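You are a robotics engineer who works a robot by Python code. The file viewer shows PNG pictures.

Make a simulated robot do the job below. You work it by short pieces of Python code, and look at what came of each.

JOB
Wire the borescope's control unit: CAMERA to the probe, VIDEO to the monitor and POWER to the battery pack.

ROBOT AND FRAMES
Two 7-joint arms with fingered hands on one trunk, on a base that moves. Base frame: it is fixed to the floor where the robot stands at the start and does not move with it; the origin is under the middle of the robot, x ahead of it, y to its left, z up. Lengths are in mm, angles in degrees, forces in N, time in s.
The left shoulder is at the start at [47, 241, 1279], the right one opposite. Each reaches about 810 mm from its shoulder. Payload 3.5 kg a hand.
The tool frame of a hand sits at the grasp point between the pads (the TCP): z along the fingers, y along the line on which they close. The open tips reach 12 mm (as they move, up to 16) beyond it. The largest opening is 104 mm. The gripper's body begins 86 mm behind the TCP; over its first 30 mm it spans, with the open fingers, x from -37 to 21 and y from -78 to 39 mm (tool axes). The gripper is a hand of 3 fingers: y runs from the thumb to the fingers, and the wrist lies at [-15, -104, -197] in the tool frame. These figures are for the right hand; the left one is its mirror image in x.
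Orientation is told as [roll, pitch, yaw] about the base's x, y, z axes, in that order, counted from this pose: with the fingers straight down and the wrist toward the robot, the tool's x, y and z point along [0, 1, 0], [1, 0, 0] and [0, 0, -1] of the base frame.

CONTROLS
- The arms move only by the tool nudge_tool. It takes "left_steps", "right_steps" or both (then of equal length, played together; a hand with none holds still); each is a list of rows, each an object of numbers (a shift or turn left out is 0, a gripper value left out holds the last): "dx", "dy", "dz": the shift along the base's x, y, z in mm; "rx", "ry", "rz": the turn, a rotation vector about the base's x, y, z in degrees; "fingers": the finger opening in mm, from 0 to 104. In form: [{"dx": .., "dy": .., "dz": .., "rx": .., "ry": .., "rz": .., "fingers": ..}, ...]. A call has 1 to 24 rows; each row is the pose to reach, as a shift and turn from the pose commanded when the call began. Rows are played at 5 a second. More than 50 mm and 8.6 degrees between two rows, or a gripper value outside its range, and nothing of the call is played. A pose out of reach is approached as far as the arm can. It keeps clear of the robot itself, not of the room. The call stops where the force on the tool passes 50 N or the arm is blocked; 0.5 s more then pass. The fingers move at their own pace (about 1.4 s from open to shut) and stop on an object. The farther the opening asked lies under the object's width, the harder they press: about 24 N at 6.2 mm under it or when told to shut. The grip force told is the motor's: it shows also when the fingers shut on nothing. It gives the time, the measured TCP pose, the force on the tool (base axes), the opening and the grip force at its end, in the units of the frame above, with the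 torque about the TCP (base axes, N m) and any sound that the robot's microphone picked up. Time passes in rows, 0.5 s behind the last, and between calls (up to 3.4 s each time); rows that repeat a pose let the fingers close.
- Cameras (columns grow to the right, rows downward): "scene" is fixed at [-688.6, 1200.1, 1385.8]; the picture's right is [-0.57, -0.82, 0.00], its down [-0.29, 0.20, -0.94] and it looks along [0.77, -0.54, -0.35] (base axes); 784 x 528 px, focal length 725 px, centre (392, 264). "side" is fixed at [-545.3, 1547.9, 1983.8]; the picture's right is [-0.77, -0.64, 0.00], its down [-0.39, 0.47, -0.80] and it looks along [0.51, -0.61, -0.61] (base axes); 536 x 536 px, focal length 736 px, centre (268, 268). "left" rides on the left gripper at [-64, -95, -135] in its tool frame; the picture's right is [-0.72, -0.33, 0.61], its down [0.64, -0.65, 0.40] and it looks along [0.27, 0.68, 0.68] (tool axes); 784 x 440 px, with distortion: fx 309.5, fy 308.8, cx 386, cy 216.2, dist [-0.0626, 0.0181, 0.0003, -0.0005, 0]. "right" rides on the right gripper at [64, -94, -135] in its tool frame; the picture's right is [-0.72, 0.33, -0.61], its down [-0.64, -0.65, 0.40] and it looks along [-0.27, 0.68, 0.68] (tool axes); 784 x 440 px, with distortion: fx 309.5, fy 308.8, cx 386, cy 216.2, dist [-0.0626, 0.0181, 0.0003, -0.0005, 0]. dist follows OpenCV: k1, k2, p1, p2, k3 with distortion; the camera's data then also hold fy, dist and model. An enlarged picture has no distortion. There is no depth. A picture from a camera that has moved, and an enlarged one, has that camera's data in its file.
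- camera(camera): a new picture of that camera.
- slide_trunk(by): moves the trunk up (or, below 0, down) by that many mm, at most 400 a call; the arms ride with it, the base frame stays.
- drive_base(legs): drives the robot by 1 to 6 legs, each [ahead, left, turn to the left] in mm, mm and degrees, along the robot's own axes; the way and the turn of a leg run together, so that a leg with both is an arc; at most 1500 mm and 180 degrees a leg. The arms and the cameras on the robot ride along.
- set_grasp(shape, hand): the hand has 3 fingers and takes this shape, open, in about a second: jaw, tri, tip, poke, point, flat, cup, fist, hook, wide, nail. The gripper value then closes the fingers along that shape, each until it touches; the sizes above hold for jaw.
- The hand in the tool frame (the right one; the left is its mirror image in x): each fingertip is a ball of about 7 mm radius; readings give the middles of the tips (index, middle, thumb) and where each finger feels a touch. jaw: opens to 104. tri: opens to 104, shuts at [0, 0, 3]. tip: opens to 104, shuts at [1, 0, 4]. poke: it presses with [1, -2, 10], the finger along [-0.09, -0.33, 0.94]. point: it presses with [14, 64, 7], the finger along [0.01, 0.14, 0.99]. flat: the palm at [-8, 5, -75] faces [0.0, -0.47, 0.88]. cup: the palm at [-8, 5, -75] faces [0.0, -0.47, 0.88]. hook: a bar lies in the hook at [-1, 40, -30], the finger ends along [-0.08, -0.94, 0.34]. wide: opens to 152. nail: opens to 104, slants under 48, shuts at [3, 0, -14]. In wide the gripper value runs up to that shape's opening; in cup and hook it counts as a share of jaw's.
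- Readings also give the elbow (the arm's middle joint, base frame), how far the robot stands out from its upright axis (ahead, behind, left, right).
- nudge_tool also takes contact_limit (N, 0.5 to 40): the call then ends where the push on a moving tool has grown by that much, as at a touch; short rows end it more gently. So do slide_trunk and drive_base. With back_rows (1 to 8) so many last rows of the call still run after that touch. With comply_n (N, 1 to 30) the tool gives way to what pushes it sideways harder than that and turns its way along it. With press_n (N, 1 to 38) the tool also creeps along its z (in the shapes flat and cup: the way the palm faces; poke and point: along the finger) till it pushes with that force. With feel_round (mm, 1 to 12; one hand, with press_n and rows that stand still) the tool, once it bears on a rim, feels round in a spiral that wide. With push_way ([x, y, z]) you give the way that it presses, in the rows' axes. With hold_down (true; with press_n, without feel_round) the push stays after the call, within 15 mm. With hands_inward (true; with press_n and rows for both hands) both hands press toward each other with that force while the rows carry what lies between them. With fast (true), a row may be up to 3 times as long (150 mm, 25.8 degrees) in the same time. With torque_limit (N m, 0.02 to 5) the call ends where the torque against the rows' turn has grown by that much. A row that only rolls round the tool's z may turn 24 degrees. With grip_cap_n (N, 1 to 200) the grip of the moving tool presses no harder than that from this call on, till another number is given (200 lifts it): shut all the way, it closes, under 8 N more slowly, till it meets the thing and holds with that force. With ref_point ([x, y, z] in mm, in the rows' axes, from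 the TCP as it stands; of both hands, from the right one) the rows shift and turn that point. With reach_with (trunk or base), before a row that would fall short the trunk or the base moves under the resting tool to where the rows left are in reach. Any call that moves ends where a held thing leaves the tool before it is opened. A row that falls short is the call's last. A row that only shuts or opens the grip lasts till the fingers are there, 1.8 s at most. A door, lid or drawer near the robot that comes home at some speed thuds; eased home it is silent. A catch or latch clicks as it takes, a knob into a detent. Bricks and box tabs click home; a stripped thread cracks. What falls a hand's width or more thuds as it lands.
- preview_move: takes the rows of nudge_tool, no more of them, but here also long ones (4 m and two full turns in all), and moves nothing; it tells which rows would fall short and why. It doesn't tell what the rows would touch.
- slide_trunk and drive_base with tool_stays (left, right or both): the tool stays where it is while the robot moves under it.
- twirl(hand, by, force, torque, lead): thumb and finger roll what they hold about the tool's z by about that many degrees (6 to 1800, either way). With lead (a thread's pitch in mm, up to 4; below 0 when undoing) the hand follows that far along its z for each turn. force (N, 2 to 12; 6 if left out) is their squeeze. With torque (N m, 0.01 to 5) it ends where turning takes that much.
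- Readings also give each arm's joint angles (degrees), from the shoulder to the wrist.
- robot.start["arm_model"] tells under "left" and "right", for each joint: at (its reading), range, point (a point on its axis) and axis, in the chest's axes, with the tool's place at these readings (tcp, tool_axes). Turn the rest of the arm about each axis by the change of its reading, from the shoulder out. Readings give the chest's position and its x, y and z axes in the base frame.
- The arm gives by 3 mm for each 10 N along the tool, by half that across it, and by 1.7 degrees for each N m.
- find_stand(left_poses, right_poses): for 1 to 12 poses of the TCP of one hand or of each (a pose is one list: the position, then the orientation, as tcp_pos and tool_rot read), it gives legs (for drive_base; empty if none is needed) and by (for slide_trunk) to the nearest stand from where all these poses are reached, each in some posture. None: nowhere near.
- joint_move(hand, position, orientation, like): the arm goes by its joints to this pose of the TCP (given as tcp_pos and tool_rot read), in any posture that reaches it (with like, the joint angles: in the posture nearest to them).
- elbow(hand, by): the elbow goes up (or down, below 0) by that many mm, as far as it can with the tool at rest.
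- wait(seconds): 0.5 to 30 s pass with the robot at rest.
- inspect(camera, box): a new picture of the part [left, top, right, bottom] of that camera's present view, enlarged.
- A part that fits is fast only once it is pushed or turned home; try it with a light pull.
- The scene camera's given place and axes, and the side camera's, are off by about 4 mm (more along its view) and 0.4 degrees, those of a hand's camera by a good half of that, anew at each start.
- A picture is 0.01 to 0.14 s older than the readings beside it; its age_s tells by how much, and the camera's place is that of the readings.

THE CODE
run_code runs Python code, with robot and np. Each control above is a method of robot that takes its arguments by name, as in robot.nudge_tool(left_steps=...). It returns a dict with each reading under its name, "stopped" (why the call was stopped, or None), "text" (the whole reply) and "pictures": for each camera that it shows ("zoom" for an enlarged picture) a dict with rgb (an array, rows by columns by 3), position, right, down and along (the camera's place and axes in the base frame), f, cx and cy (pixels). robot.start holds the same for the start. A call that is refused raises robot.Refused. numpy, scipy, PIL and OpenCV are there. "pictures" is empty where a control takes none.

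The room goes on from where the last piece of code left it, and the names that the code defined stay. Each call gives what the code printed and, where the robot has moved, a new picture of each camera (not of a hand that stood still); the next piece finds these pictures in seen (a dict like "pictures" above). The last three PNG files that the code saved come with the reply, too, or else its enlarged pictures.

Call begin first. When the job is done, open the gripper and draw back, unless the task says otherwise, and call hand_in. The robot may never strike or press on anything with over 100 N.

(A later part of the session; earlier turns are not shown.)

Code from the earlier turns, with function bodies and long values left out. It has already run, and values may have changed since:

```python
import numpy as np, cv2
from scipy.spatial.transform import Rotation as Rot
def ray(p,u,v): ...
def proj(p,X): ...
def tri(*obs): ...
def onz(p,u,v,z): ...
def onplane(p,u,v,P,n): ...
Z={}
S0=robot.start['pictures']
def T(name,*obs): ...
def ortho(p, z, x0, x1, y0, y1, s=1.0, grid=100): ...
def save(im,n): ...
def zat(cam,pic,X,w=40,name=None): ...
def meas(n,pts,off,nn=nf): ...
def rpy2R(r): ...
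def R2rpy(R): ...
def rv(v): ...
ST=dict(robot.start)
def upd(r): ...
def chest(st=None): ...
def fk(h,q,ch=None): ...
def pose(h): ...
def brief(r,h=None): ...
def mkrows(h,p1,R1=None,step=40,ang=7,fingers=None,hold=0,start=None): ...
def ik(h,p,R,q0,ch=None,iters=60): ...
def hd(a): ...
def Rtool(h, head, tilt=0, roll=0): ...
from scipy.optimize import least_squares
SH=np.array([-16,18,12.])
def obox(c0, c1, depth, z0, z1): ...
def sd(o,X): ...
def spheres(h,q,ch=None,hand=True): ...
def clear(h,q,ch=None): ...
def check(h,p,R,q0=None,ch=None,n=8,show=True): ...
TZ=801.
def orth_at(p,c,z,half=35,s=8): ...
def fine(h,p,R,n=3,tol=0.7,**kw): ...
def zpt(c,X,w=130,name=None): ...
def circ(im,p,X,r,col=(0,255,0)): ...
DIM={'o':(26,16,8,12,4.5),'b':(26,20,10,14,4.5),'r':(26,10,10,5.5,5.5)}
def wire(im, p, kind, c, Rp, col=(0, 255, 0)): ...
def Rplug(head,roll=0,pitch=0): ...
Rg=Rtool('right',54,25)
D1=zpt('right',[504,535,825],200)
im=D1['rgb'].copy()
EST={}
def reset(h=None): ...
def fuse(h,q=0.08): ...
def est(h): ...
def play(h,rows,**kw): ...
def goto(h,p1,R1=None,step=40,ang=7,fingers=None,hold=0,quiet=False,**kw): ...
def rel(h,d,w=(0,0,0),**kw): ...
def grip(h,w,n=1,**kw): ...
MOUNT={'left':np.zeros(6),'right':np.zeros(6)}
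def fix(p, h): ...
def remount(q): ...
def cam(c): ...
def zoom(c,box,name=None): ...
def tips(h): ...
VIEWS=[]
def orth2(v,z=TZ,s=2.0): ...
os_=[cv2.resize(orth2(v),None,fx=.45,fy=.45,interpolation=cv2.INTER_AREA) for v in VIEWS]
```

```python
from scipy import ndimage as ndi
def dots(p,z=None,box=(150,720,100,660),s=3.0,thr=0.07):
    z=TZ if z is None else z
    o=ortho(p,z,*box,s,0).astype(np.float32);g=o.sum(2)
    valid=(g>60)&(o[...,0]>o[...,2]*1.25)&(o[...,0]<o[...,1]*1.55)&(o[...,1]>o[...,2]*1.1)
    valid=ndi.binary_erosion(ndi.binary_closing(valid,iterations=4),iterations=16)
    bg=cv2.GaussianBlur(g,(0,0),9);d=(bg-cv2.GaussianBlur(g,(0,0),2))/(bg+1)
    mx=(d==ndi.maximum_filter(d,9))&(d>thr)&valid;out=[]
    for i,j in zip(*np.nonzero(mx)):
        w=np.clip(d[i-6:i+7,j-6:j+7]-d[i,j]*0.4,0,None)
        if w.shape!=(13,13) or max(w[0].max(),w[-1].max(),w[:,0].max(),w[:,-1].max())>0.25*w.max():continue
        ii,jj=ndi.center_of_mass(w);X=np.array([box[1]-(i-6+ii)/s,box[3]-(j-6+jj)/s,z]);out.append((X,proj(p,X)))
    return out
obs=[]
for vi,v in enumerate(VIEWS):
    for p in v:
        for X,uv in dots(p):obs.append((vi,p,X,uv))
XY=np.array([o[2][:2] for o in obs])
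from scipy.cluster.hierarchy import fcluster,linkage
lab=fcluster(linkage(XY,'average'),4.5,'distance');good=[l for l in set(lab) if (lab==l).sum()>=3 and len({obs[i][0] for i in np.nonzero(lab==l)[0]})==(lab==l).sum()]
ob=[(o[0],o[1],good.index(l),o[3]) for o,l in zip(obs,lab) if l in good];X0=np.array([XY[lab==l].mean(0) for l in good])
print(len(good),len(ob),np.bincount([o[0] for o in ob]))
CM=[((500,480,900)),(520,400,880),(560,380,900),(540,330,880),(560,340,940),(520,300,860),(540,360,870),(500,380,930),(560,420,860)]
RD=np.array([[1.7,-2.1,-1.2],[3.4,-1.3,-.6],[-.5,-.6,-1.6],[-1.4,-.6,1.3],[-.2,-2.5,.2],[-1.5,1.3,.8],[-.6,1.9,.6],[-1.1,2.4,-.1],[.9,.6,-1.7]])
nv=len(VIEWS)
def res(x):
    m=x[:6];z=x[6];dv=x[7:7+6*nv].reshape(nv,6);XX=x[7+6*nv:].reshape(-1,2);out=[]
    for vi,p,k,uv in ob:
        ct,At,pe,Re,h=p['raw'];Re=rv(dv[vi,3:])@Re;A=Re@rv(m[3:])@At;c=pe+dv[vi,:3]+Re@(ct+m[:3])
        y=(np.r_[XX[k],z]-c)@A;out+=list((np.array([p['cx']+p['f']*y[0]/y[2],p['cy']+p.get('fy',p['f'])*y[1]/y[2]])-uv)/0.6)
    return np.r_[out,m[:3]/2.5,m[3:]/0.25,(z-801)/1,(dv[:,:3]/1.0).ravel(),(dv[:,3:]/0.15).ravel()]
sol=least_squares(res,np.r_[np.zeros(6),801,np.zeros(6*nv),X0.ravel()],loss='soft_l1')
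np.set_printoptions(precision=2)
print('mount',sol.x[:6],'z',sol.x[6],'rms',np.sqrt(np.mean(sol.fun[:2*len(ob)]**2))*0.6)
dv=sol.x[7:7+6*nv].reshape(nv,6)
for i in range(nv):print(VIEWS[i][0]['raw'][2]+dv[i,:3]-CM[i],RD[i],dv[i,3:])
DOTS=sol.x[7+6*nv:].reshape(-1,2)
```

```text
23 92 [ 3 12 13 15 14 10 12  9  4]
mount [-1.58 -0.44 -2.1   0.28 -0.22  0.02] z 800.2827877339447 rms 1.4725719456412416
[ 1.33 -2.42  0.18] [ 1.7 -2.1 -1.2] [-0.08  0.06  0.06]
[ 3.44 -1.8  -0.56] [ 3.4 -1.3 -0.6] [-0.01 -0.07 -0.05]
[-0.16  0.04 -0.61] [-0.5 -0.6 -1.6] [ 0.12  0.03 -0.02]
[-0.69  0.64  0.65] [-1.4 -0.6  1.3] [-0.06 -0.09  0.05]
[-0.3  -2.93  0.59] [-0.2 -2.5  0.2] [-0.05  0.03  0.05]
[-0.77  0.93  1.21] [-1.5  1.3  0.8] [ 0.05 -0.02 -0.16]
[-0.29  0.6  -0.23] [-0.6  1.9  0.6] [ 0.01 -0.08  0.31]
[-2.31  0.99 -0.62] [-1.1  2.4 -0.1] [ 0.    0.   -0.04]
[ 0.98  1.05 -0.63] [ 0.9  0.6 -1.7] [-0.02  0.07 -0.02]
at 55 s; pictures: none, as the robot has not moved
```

```python
MOUNT['right']=sol.x[:6].copy();TZ=800.5
np.set_printoptions(precision=1)
p0=pose('right')[0];c_=np.zeros(3)
for d in [(0,0,0),(0,0,0),(1,0,0),(1,0,0),(2,0,0),(-1,0,0),(-1,0,0),(-2,0,0),(0,2,0),(0,2,0),(0,-2,0),(0,-2,0),(0,0,2),(0,0,-2)]:
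    r=upd(robot.nudge_tool(right_steps=[dict(dx=d[0],dy=d[1],dz=d[2])]*2));c_+=d
    print(d,'cmd',c_,'got',pose('right')[0]-p0,'err',pose('right')[0]-p0-c_,r['chest position'])
```

```text
(0, 0, 0) cmd [0. 0. 0.] got [-0.1 -0.1  0.2] err [-0.1 -0.1  0.2] [-17.3, 36.5, 1241.2]
(0, 0, 0) cmd [0. 0. 0.] got [ 0.  -0.1  0.3] err [ 0.  -0.1  0.3] [-17.3, 36.5, 1241.2]
(1, 0, 0) cmd [1. 0. 0.] got [ 1.  -0.4  0.3] err [ 0.  -0.4  0.3] [-17.3, 36.5, 1241.2]
(1, 0, 0) cmd [2. 0. 0.] got [ 1.1 -0.4  0.3] err [-0.9 -0.4  0.3] [-17.3, 36.5, 1241.2]
(2, 0, 0) cmd [4. 0. 0.] got [ 3.7 -0.3  1. ] err [-0.3 -0.3  1. ] [-17.3, 36.5, 1241.2]
(-1, 0, 0) cmd [3. 0. 0.] got [2.  0.7 1.4] err [-1.   0.7  1.4] [-17.3, 36.5, 1241.2]
(-1, 0, 0) cmd [2. 0. 0.] got [ 1.7 -0.4  0.9] err [-0.3 -0.4  0.9] [-17.3, 36.5, 1241.2]
(-2, 0, 0) cmd [0. 0. 0.] got [-0.9 -0.4  1.2] err [-0.9 -0.4  1.2] [-17.3, 36.5, 1241.2]
(0, 2, 0) cmd [0. 2. 0.] got [-1.1  1.9  1.1] err [-1.1 -0.1  1.1] [-17.3, 36.5, 1241.2]
(0, 2, 0) cmd [0. 4. 0.] got [0.1 4.  0.5] err [0.1 0.  0.5] [-17.3, 36.5, 1241.2]
(0, -2, 0) cmd [0. 2. 0.] got [-0.8  1.5  0.4] err [-0.8 -0.5  0.4] [-17.3, 36.5, 1241.2]
(0, -2, 0) cmd [0. 0. 0.] got [-0.2 -2.9  0.9] err [-0.2 -2.9  0.9] [-17.3, 36.4, 1241.2]
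(0, 0, 2) cmd [0. 0. 2.] got [ 0.6 -1.2  3. ] err [ 0.6 -1.2  1. ] [-17.4, 36.5, 1241.2]
(0, 0, -2) cmd [0. 0. 0.] got [ 1.  -1.2  1.4] err [ 1.  -1.2  1.4] [-17.3, 36.6, 1241.2]
at 64 s; pictures: scene, side
```

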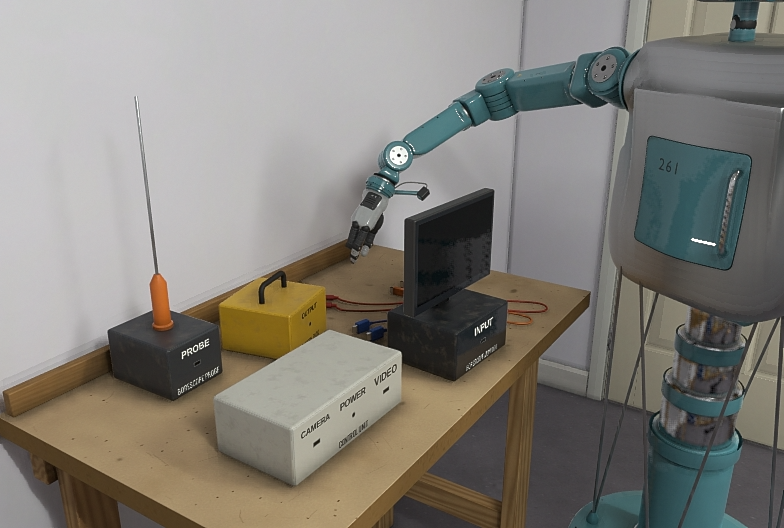

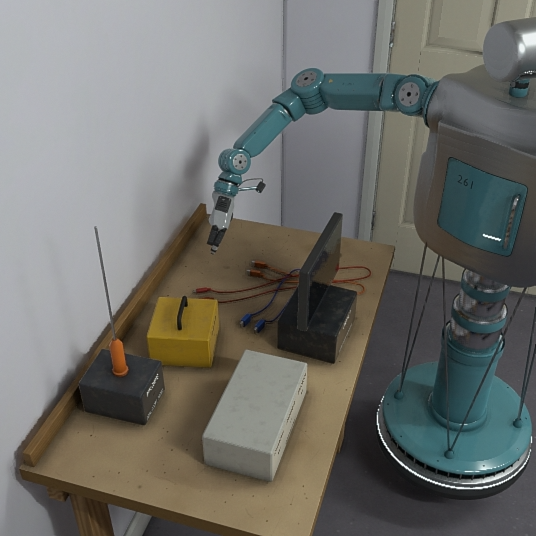

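```python
def fix(p,h):
    if h not in('left','right'):return p
    q=dict(p);pm,Rm=pose(h);A=np.array([p['right'],p['down'],p['along']]).T
    q['raw']=(Rm.T@(p['position']-pm),Rm.T@A,pm,Rm,h)
    return remount(q)
def tips(h):
    p,R=pose(h);return p+np.array(ST[h+'_fingertips'])@R.T
def tcp_for(h,c,R,ballz=3.5): return np.array(c,float)-R@np.array([0,0,ballz])
reset('right')
Rg=Rtool('right',54,25)
goto('right',[505,534,845],Rg,fingers=28)
D1=zpt('right',[504,535,822],200);im=D1['rgb'].copy()
for t in tips('right')[[0,2]]:circ(im,D1,t,7)
wire(im,D1,'r',np.array([505,535,805.5]),Rplug(54));save(im,'d1');save(orth_at(D1,(495,540),805.5,50,6),'d2')
```

```text
t65 stopped=None
 right pos [501.8, 535.2, 844.1] rot [-25.1, 0.0, 143.6] F [-0.1, 0.2, 0.8] M [0.01, 0.01, 0.01] w 27.7 gf 0.1 elbow [474.1, 160.7, 1111.4] q [46.5, 56.9, -49.0, 57.8, 105.6, -41.8, -91.4]
at 65 s; pictures: scene, right, side, d1.png, d2.png
```

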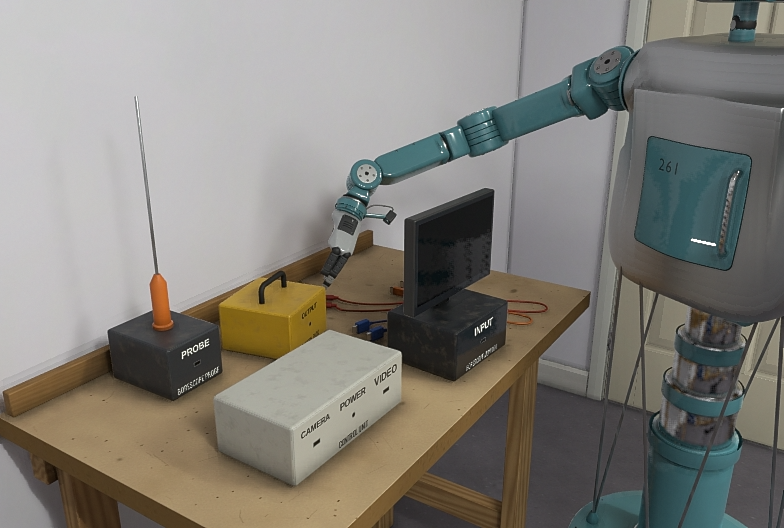

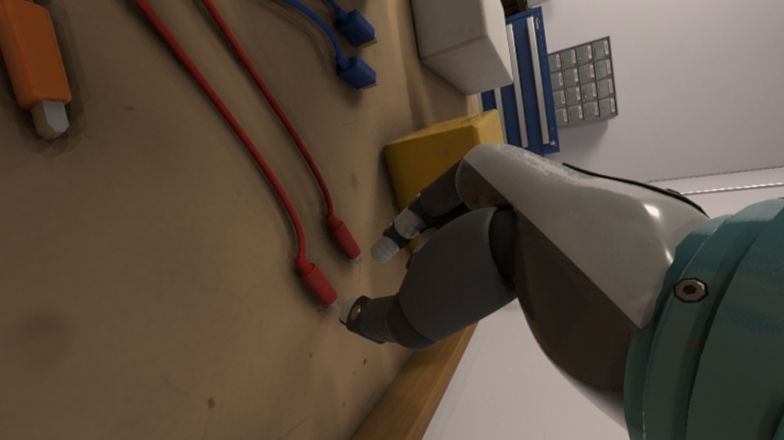

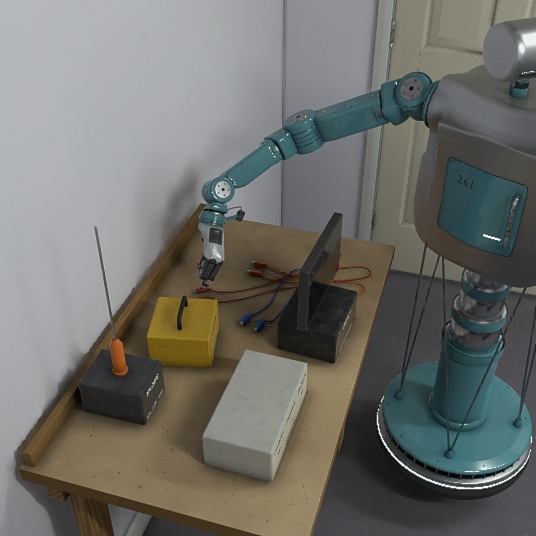

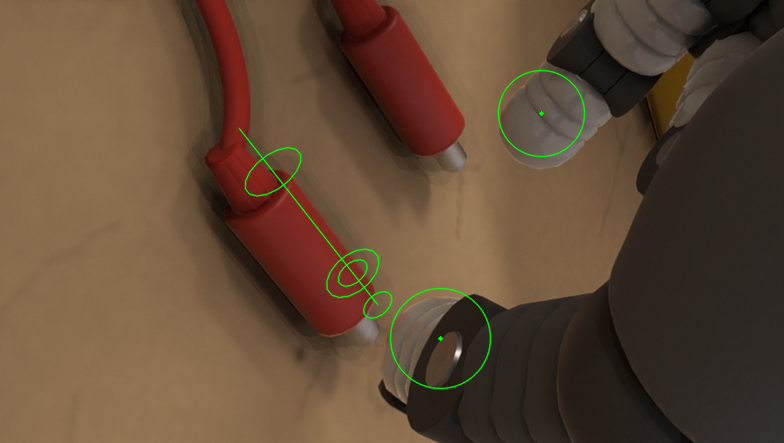

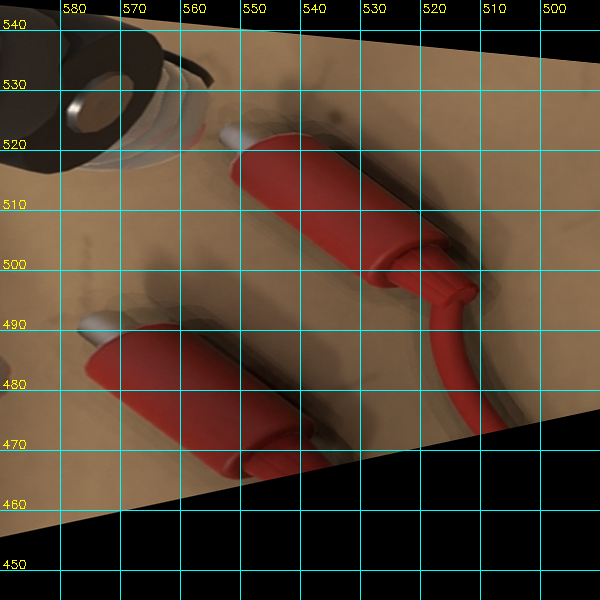

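```python
def descend(h,c,R,zpre=12,lim=2.0,extra=4):
    # c: xy of the ball centres; stop at the touch of the bench
    t=tcp_for(h,[c[0],c[1],(c[2] if len(c)>2 else TZ)+7.5],R)
    goto(h,t+[0,0,zpre],R,quiet=True)
    e=t+[0,0,zpre]-pose(h)[0];e[2]=0
    p=est(h)[0]
    r=play(h,mkrows(h,np.r_[(p+0.5*e)[:2],t[2]-extra],R,step=2.5,start=est(h)),contact_limit=lim)
    print('descend stopped:',bool(r['stopped']),'tips',tips(h)[[0,2]].round(1).tolist(),'F',r[h+'_wrist_force'])
    return r
descend('right',(509,532.5),Rg)
E1=zpt('right',[509,533,810],160)
r=grip('right',0,grip_cap_n=15);brief(r,'right');print(r['right_fingertips'])
print([l for l in r['text'].split('\n') if 'touch' in l or 'feel' in l])
E2=zpt('right',[509,533,810],160)
```

```text
descend stopped: True tips [[493.9, 544.2, 807.2], [528.5, 518.7, 808.3]] F [-0.1, 0.4, 0.7]
t68 stopped=None
 right pos [508.1, 530.7, 813.2] rot [-25.1, -0.2, 144.1] F [0.1, -0.2, 2.3] M [0.07, 0.04, 0.0] w 8.4 gf 0.1 elbow [458.2, 168.1, 1092.9] q [44.9, 52.2, -45.9, 48.9, 108.5, -43.0, -100.9]
 right_touch: [[3.2, 10.6, 10.5], None, [1.0, -7.1, 4.6]]
[[0.9, 10.3, 4.6], [-9.0, -4.3, -47.0], [-0.4, -13.7, 3.7]]
['right_touch: [[3.2, 10.6, 10.5], -, [1.0, -7.1, 4.6]]']
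at 68 s; pictures: scene, right, side, 135_zoom.png, 138_zoom.png
```

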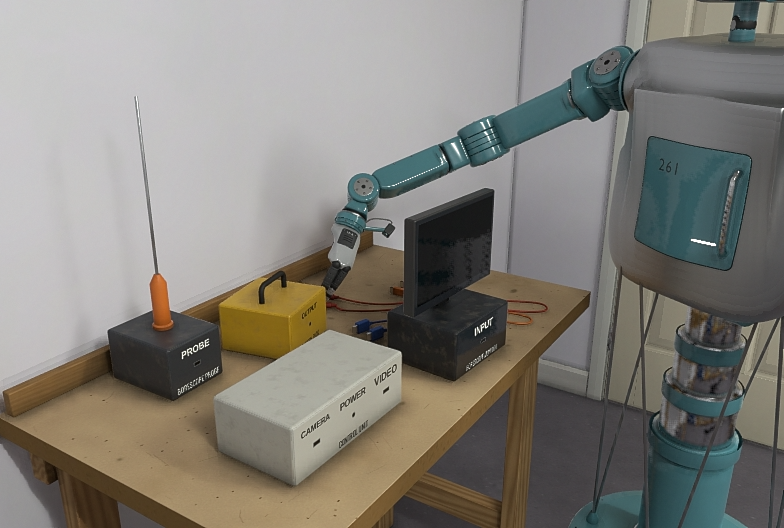

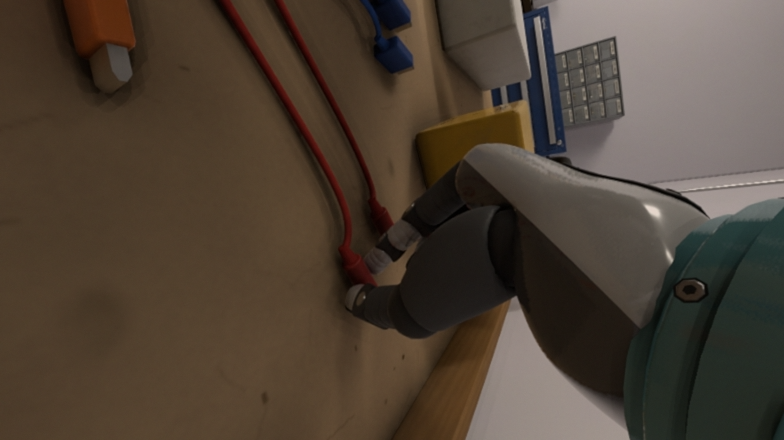

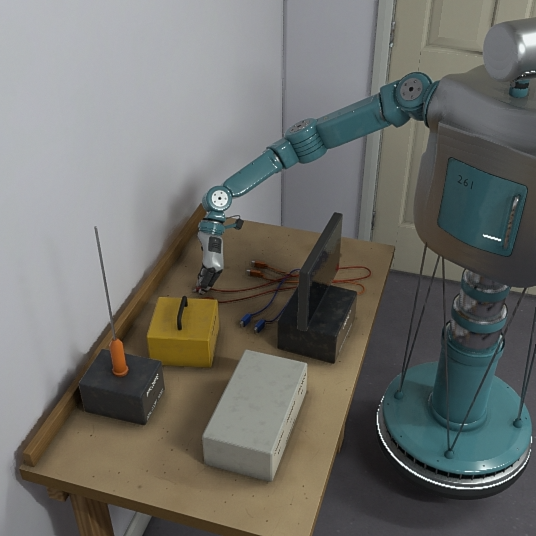

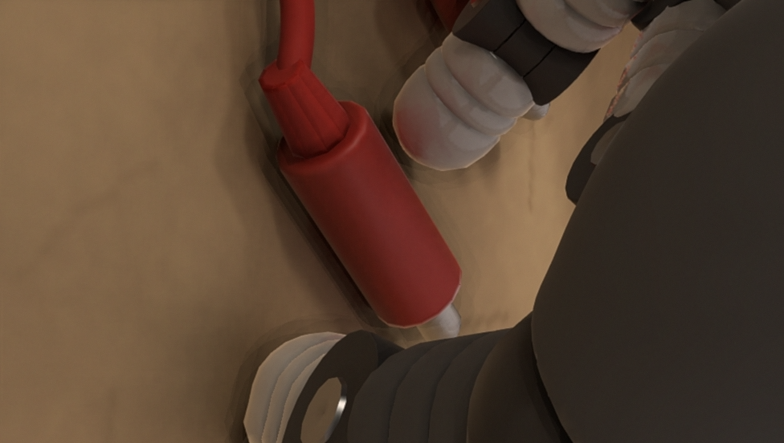

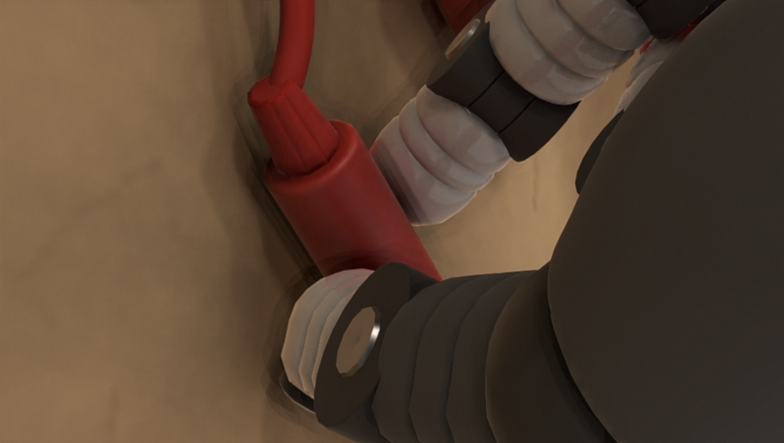

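```python
def gstat(h): print(' grip w %.1f gf %.1f tips %s touch %s F %s'%(ST[h+'_width'],ST[h+'_gripper_force'],ST[h+'_fingertips'],ST.get(h+'_touch'),ST[h+'_wrist_force']))
def upd(r):
    for h in('left','right'):ST.pop(h+'_touch',None)
    for k,v in r.items():
        if k!='pictures': ST[k]=v
    return r
grip('right',0,4);gstat('right')
rel('right',[0,0,30],step=8,quiet=True);gstat('right')
E3=zpt('right',pose('right')[0],160)
E4=zpt('side',pose('right')[0]-SH,70)
```

```text
grip w 2.5 gf 14.5 tips [[0.7, 6.3, 5.3], [-9.0, -4.2, -56.9], [0.5, -12.6, 2.4]] touch [[2.0, 2.6, 5.4], None, [1.2, -8.0, 5.6]] F [1.0, -0.7, 2.6]
t71 stopped=stopped in row 4 (right hand): the held thing left the tool; the commanded pose is now the measured one
 right pos [508.8, 532.6, 825.7] rot [-25.1, -0.1, 144.1] F [0.0, -0.3, -1.3] M [0.02, -0.03, -0.02] w 0.0 gf 13.4 elbow [467.8, 162.3, 1103.3] q [45.1, 54.1, -46.0, 52.2, 107.1, -43.3, -97.7]
 grip w 0.0 gf 13.4 tips [[2.3, 0.2, 3.7], [-9.7, -3.2, -55.9], [-3.6, -6.3, 1.5]] touch None F [0.0, -0.3, -1.3]
at 71 s; pictures: scene, right, side, 143_zoom.png, 145_zoom.png
```

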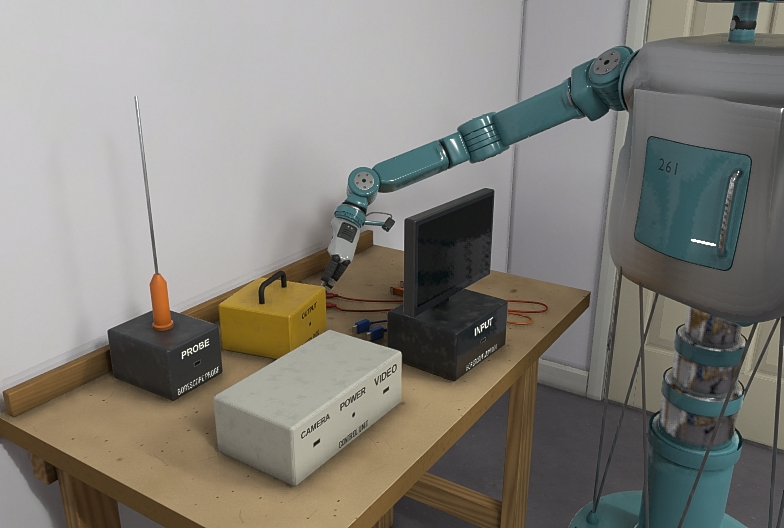

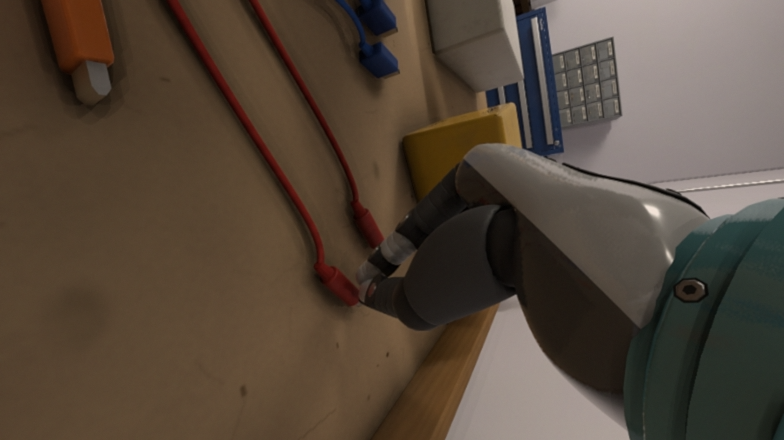

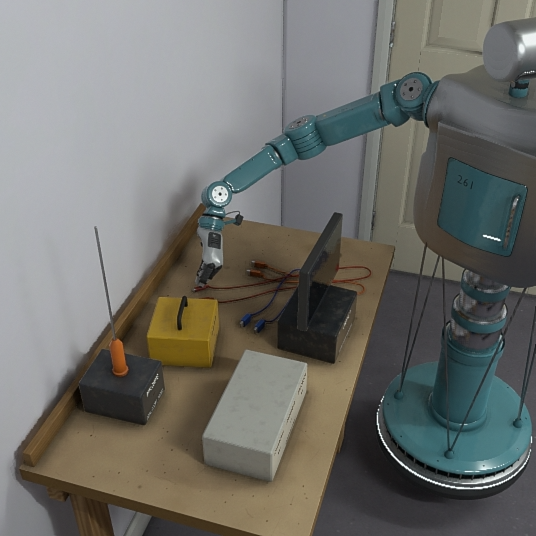

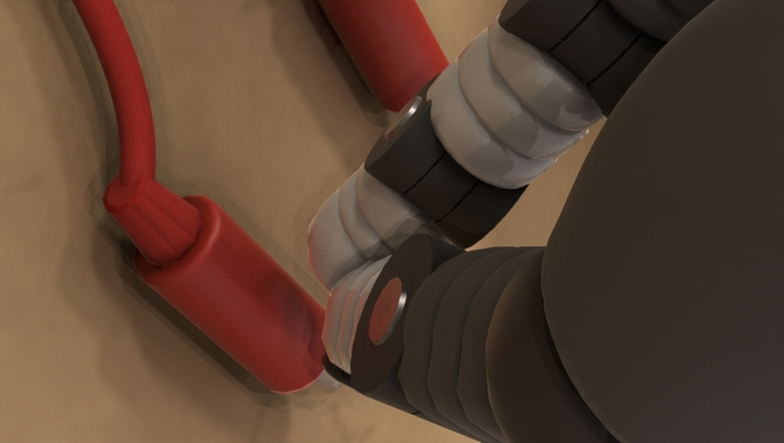

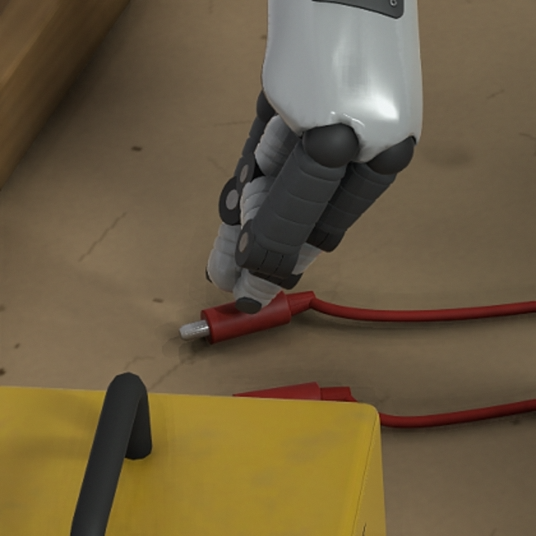

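```python
goto('right',[500,520,870],Rtool('right',50,20),fingers=25,quiet=True)
upd(robot.set_grasp(shape='nail',hand='right'))
for w in(40,30,22,12,4):
    grip('right',w,3);print(w,ST['right_fingertips'],ST['right_width'])
grip('right',22,3)
print('chest bottom',onplane(S0['scene'],700,318,[0,140,0],np.array([0,1,0.]))+SH,onplane(S0['scene'],612,280,[0,110,0],np.array([0,1,0.]))+SH)
F1=zpt('right',[505,535,810],200);save(orth_at(F1,(500,540),805.5,50,6),'d2')
F2=zpt('scene',pose('right')[0]-SH+[0,0,30],100)
save(F2['rgb'],'f2')
```

```text
40 [[1.1, 27.3, -14.3], [-8.6, -4.1, -46.4], [0.8, -28.5, -15.4]] 41.0
30 [[1.9, 21.8, -12.9], [-8.6, -4.1, -46.4], [1.9, -22.4, -15.3]] 29.3
22 [[2.9, 18.1, -13.6], [-8.6, -4.1, -46.4], [1.7, -18.5, -14.8]] 21.6
12 [[3.2, 13.0, -14.0], [-8.6, -4.1, -46.4], [2.7, -14.2, -15.1]] 11.3
4 [[4.3, 9.2, -14.1], [-8.6, -4.1, -46.4], [3.0, -9.9, -15.7]] 4.6
chest bottom [-93.3 158.  884.9] [113.6 128.  878.9]
at 82 s; pictures: scene, right, side, d2.png, f2.png
```

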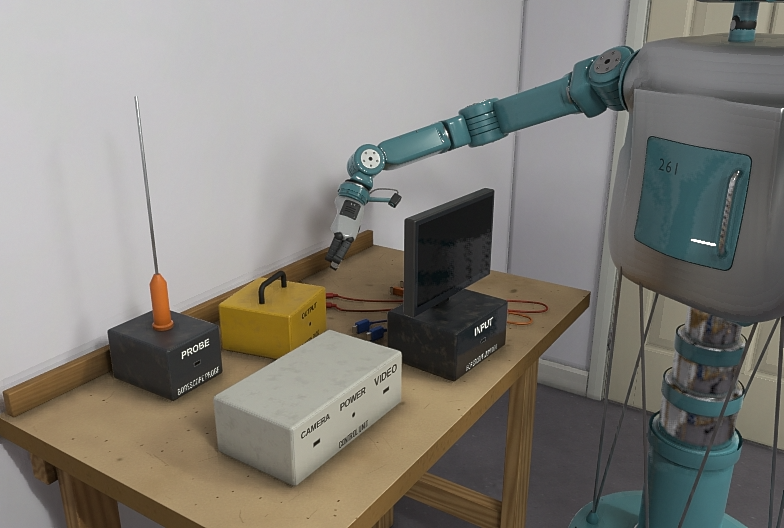

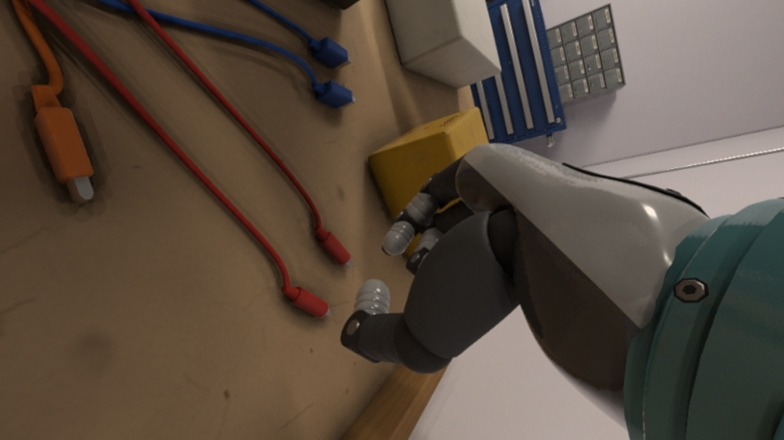

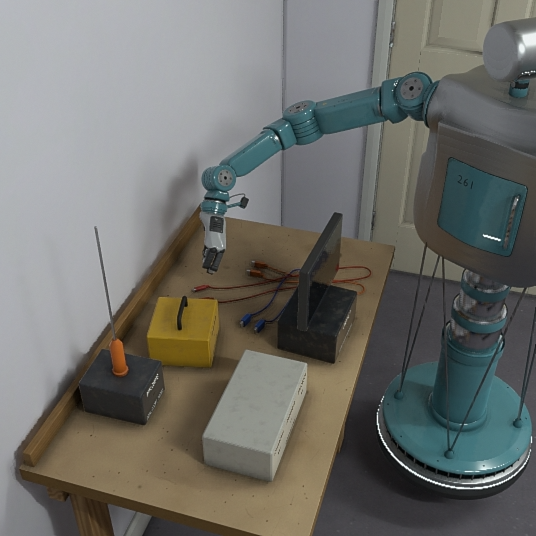

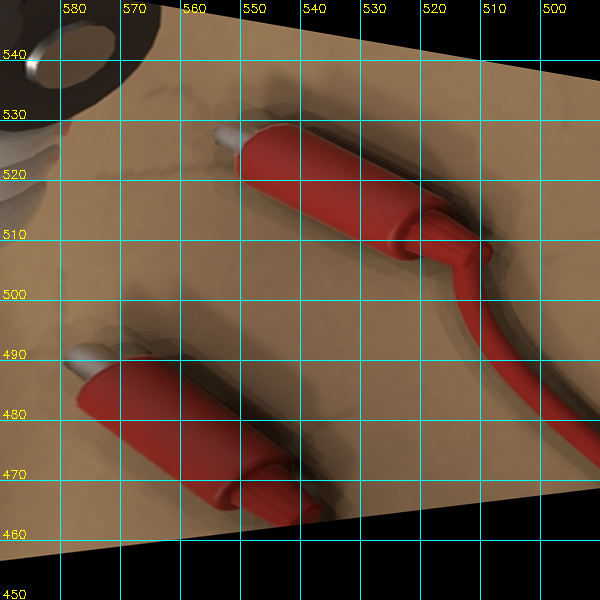

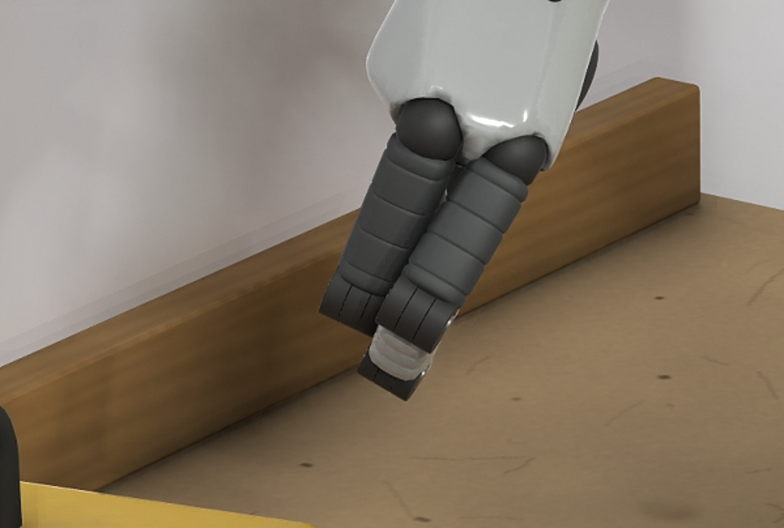

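```python
goto('right',[500,520,940],Rtool('right',50,20),quiet=True)
r=brief(robot.slide_trunk(by=-65),'right');reset();print(r['chest position'],r['chest axes'])
for t in(0,8,15):check('right',np.array([518,534,797.]),Rtool('right',65,t))
```

```text
t84 stopped=None
 right pos [501.3, 521.1, 878.7] rot [-19.8, -0.3, 140.0] F [1.0, 0.7, 0.6] M [0.02, 0.0, -0.03] w 21.2 gf 0.1 elbow [494.7, 137.6, 1054.8] q [38.4, 62.5, -21.0, 77.1, 87.8, -60.5, -67.8]
[-15.9, 55.6, 1174.5] [[0.064, 0.9861, -0.1532], [-0.9979, 0.0648, 0.0], [0.0099, 0.1528, 0.9882]]
err 32/32 end (37, 'wall', 'wrist') worst (31, 'wall', 'wrist') q [  75.   37.  -27.    6.   75.  -86. -111.] elbow [ 412.  286. 1096.]
err 11/11 end (37, 'wall', 'wrist') worst (34, 'wall', 'wrist') q [  66.   42.  -27.   22.   83.  -81. -108.] elbow [ 430.  257. 1065.]
err 0/0 end (42, 'wall', 'wrist') worst (42, 'wall', 'wrist') q [  58.   46.  -27.   33.   90.  -75. -108.] elbow [ 443.  230. 1047.]
at 84 s; pictures: scene, right, left, side
```

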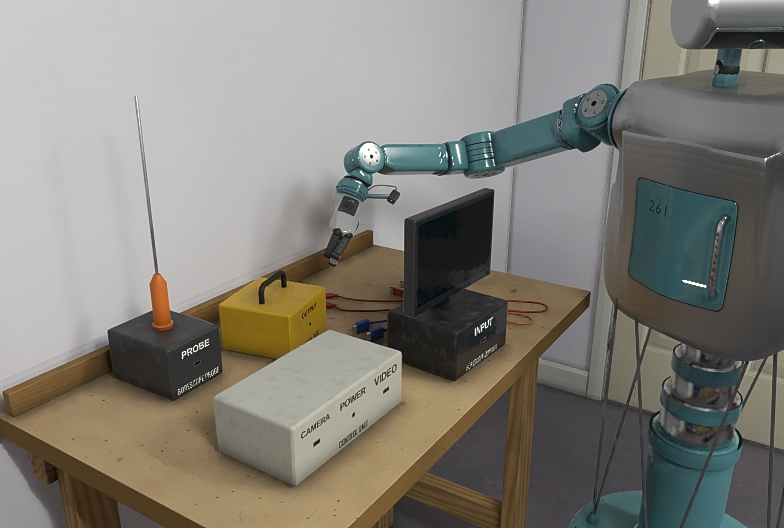

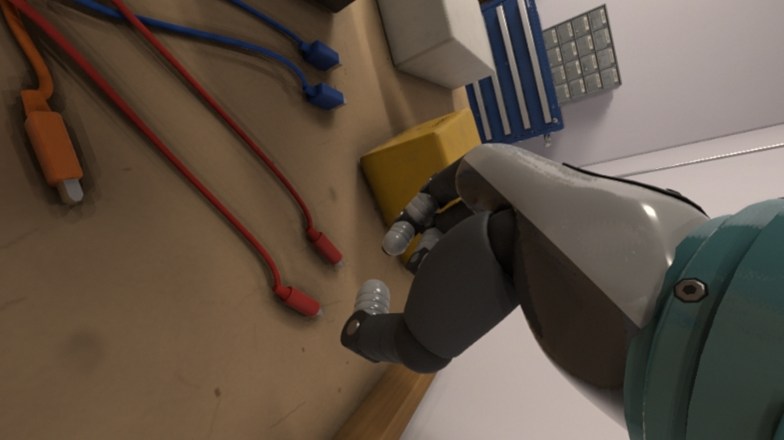

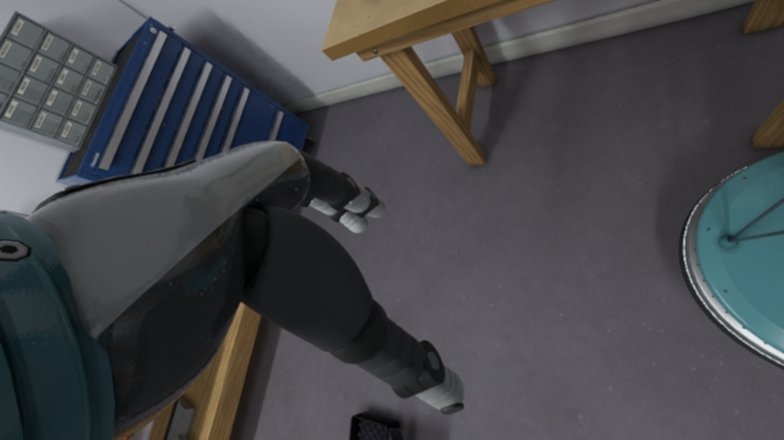

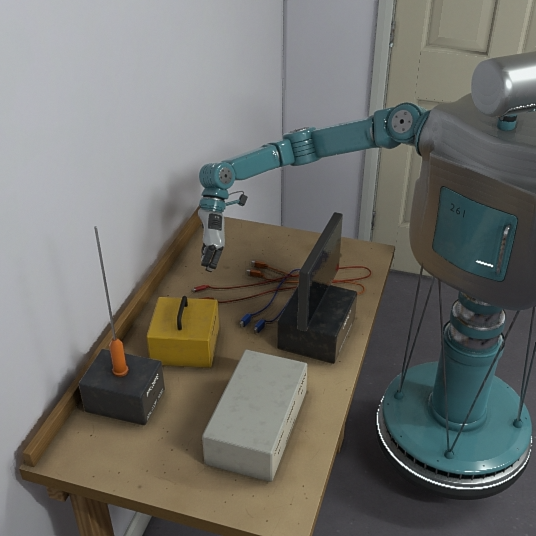

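```python
def ballc(h):
    t=np.array(ST[h+'_fingertips']);return (t[0]+t[2])/2
def descend(h,c,R,zpre=12,lim=2.0,extra=5):
    t=np.array([c[0],c[1],(c[2] if len(c)>2 else TZ)+7.5])-R@ballc(h)
    goto(h,t+[0,0,zpre+18],R,quiet=True);goto(h,t+[0,0,zpre],R,quiet=True,step=10)
    e=t+[0,0,zpre]-pose(h)[0];e[2]=0
    p=est(h)[0]
    r=play(h,mkrows(h,np.r_[(p+0.6*e)[:2],t[2]-extra],R,step=2.5,start=est(h)),contact_limit=lim)
    print('descend stopped:',bool(r['stopped']),'tips',tips(h)[[0,2]].round(1).tolist(),'mid',tips(h)[[0,2]].mean(0),'F',r[h+'_wrist_force'])
    return r
Rg=Rtool('right',62,15)
descend('right',(518,533.5),Rg)
E1=zpt('right',[518,533,810],160)
r=play('right',[{'fingers':22}]*3,press_n=3,push_way=[0,0,-1]);gstat('right');print(tips('right'))
r=play('right',[{'fingers':0}]*8,press_n=3,push_way=[0,0,-1],grip_cap_n=5);gstat('right');print(tips('right'),r['stopped'])
E2=zpt('right',[518,533,810],160)
rel('right',[0,0,24],step=8,quiet=True);gstat('right')
E4=zpt('side',pose('right')[0]-SH,70)
```

```text
descend stopped: True tips [[502.1, 542.1, 808.9], [534.3, 523.8, 810.3]] mid [518.2 533.  809.6] F [1.5, 0.3, 1.5]
 grip w 21.8 gf 0.0 tips [[2.4, 17.6, -13.6], [-8.6, -4.1, -46.4], [3.1, -19.4, -15.2]] touch [[6.1, 14.1, -6.6], None, None] F [1.1, -0.4, 2.1]
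[[502.2 542.2 808.5]
 [522.4 533.9 843. ]
 [534.4 523.9 809.9]]
 grip w 8.3 gf 4.4 tips [[4.0, 9.5, -13.5], [-7.9, -2.6, -56.3], [3.1, -13.1, -14.7]] touch [[5.3, 8.6, -10.2], None, [2.8, -7.5, -13.7]] F [0.5, 1.2, 3.2]
[[508.9 538.4 806. ]
 [519.7 533.1 850.4]
 [529.1 528.2 807.4]] None
 grip w 7.6 gf 3.3 tips [[4.0, 9.5, -13.5], [-7.6, -4.1, -54.4], [3.1, -13.1, -14.7]] touch [[3.8, 4.8, -13.4], None, [3.5, -7.2, -14.2]] F [0.4, 0.2, 0.7]
at 91 s; pictures: scene, right, side, 167_zoom.png, 171_zoom.png, 174_zoom.png
```

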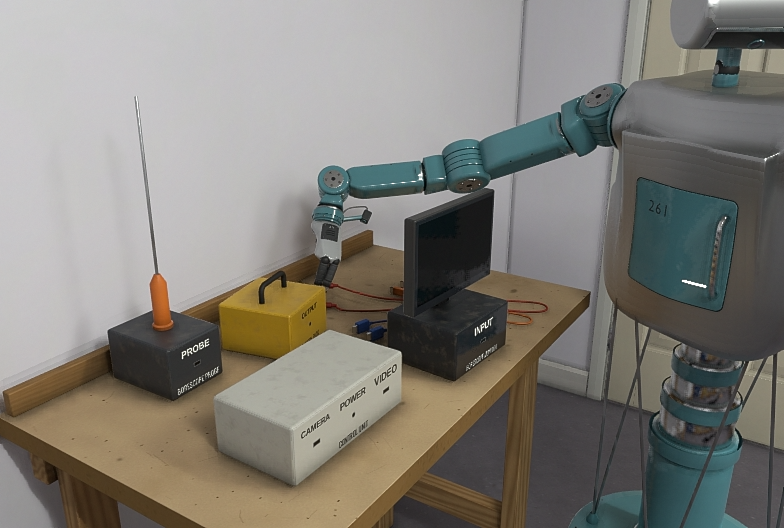

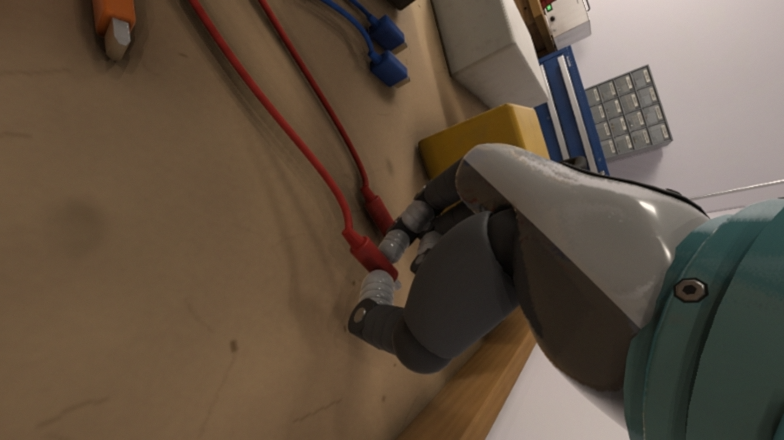

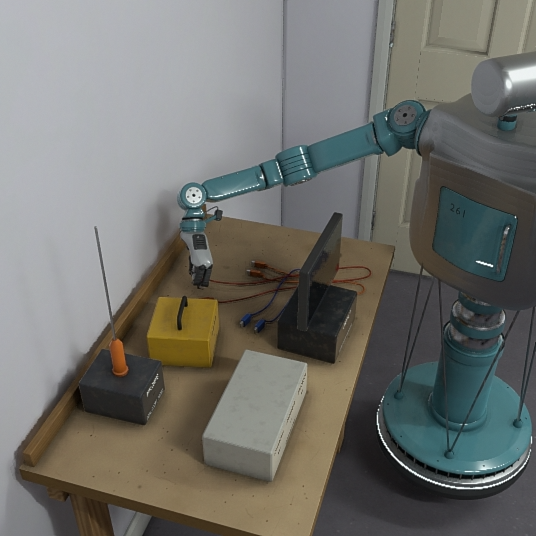

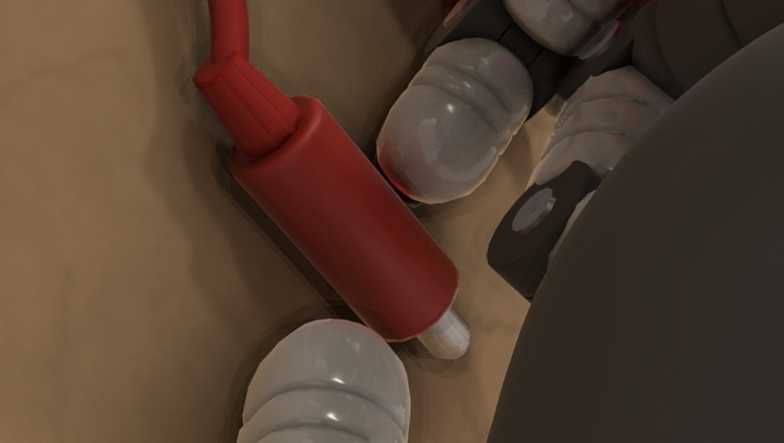

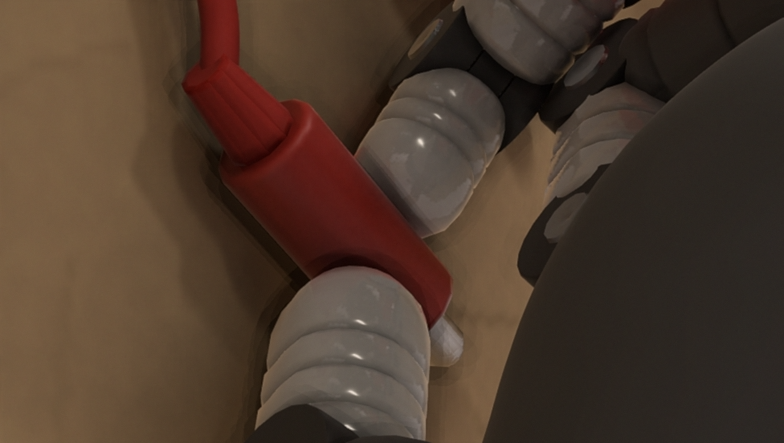

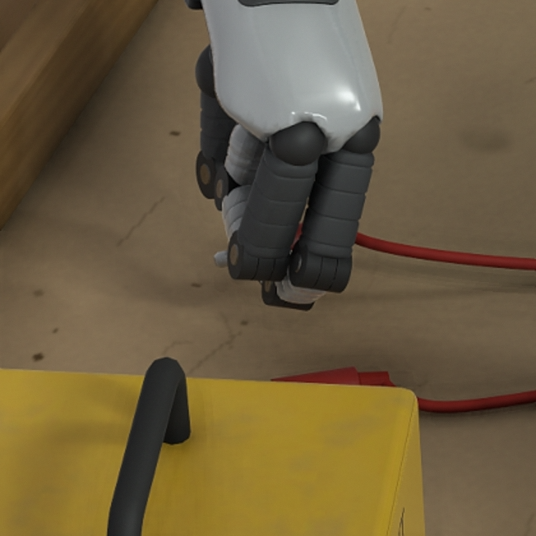

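```python
def path_check(h,W):
    q=None
    for p,R in W:q=check(h,np.array(p,float),R,q)
W=[((460,500,900),Rtool('right',62,18)),((335,560,890),Rtool('right',72,28,-12)),((317,608,850),Rtool('right',72,30,-12)),((317,612,812),Rtool('right',72,30,-10))]
path_check('right',W)
grip('right',0,3,grip_cap_n=7)
for p,R in W[:3]:goto('right',p,R,step=20,ang=4);gstat('right')
G1=zoom('side',[190,240,340,390])
```

```text
err 0/0 end (122, 'wall', 'wrist') worst (53, 'wall', 'wrist') q [ 37.  64. -19.  84.  93. -69. -73.] elbow [ 498.  134. 1060.]
err 0/0 end (68, 'monb', 'palm') worst (68, 'monb', 'palm') q [ 50.  49. -35.  94.  66. -70. -62.] elbow [ 452.  203. 1030.]
err 0/0 end (37, 'monb', 'palm') worst (37, 'monb', 'palm') q [ 54.  40. -38.  80.  62. -64. -68.] elbow [ 416.  236. 1014.]
err 0/0 end (30, 'monb', 'palm') worst (30, 'monb', 'palm') q [ 51.  38. -38.  75.  63. -58. -73.] elbow [ 407.  233. 1001.]
t94 stopped=None
 right pos [460.4, 500.1, 900.5] rot [-18.0, -0.1, 152.1] F [-0.3, 0.1, -0.4] M [-0.01, 0.05, 0.02] w 7.5 gf 2.6 elbow [499.0, 132.2, 1056.9] q [37.2, 63.3, -17.9, 83.2, 92.6, -69.1, -73.0]
 right_touch: [[2.9, 4.2, -13.3], None, [2.4, -6.3, -12.8]]
 grip w 7.5 gf 2.6 tips [[4.0, 9.5, -13.5], [-7.6, -4.1, -54.4], [3.1, -13.1, -14.7]] touch [[2.9, 4.2, -13.3], None, [2.4, -6.3, -12.8]] F [-0.3, 0.1, -0.4]
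t96 stopped=None
 right pos [335.4, 560.6, 890.2] rot [-28.1, 12.1, 161.9] F [-0.1, 1.2, 0.0] M [-0.04, -0.04, 0.0] w 7.5 gf 3.0 elbow [449.2, 205.4, 1027.7] q [50.2, 48.2, -33.7, 93.5, 65.6, -70.6, -62.6]
 right_touch: [[2.0, 4.1, -13.2], None, [2.3, -7.4, -12.7]]
 grip w 7.5 gf 3.0 tips [[4.0, 9.5, -13.5], [-7.6, -4.1, -54.4], [3.1, -13.1, -14.7]] touch [[2.0, 4.1, -13.2], None, [2.3, -7.4, -12.7]] F [-0.1, 1.2, 0.0]
t97 stopped=None
 right pos [316.9, 610.0, 848.7] rot [-30.0, 12.0, 162.2] F [-0.6, -1.1, 0.1] M [-0.06, 0.03, -0.02] w 7.5 gf 3.1 elbow [414.5, 236.9, 1013.8] q [53.4, 38.8, -37.4, 79.5, 61.2, -64.5, -69.1]
 right_touch: [[3.4, 3.8, -11.9], None, [2.7, -7.2, -13.4]]
 grip w 7.5 gf 3.1 tips [[4.0, 9.5, -13.5], [-7.6, -4.1, -54.4], [3.1, -13.1, -14.7]] touch [[3.4, 3.8, -11.9], None, [2.7, -7.2, -13.4]] F [-0.6, -1.1, 0.1]
at 97 s; pictures: scene, right, side, 180_zoom.png
```

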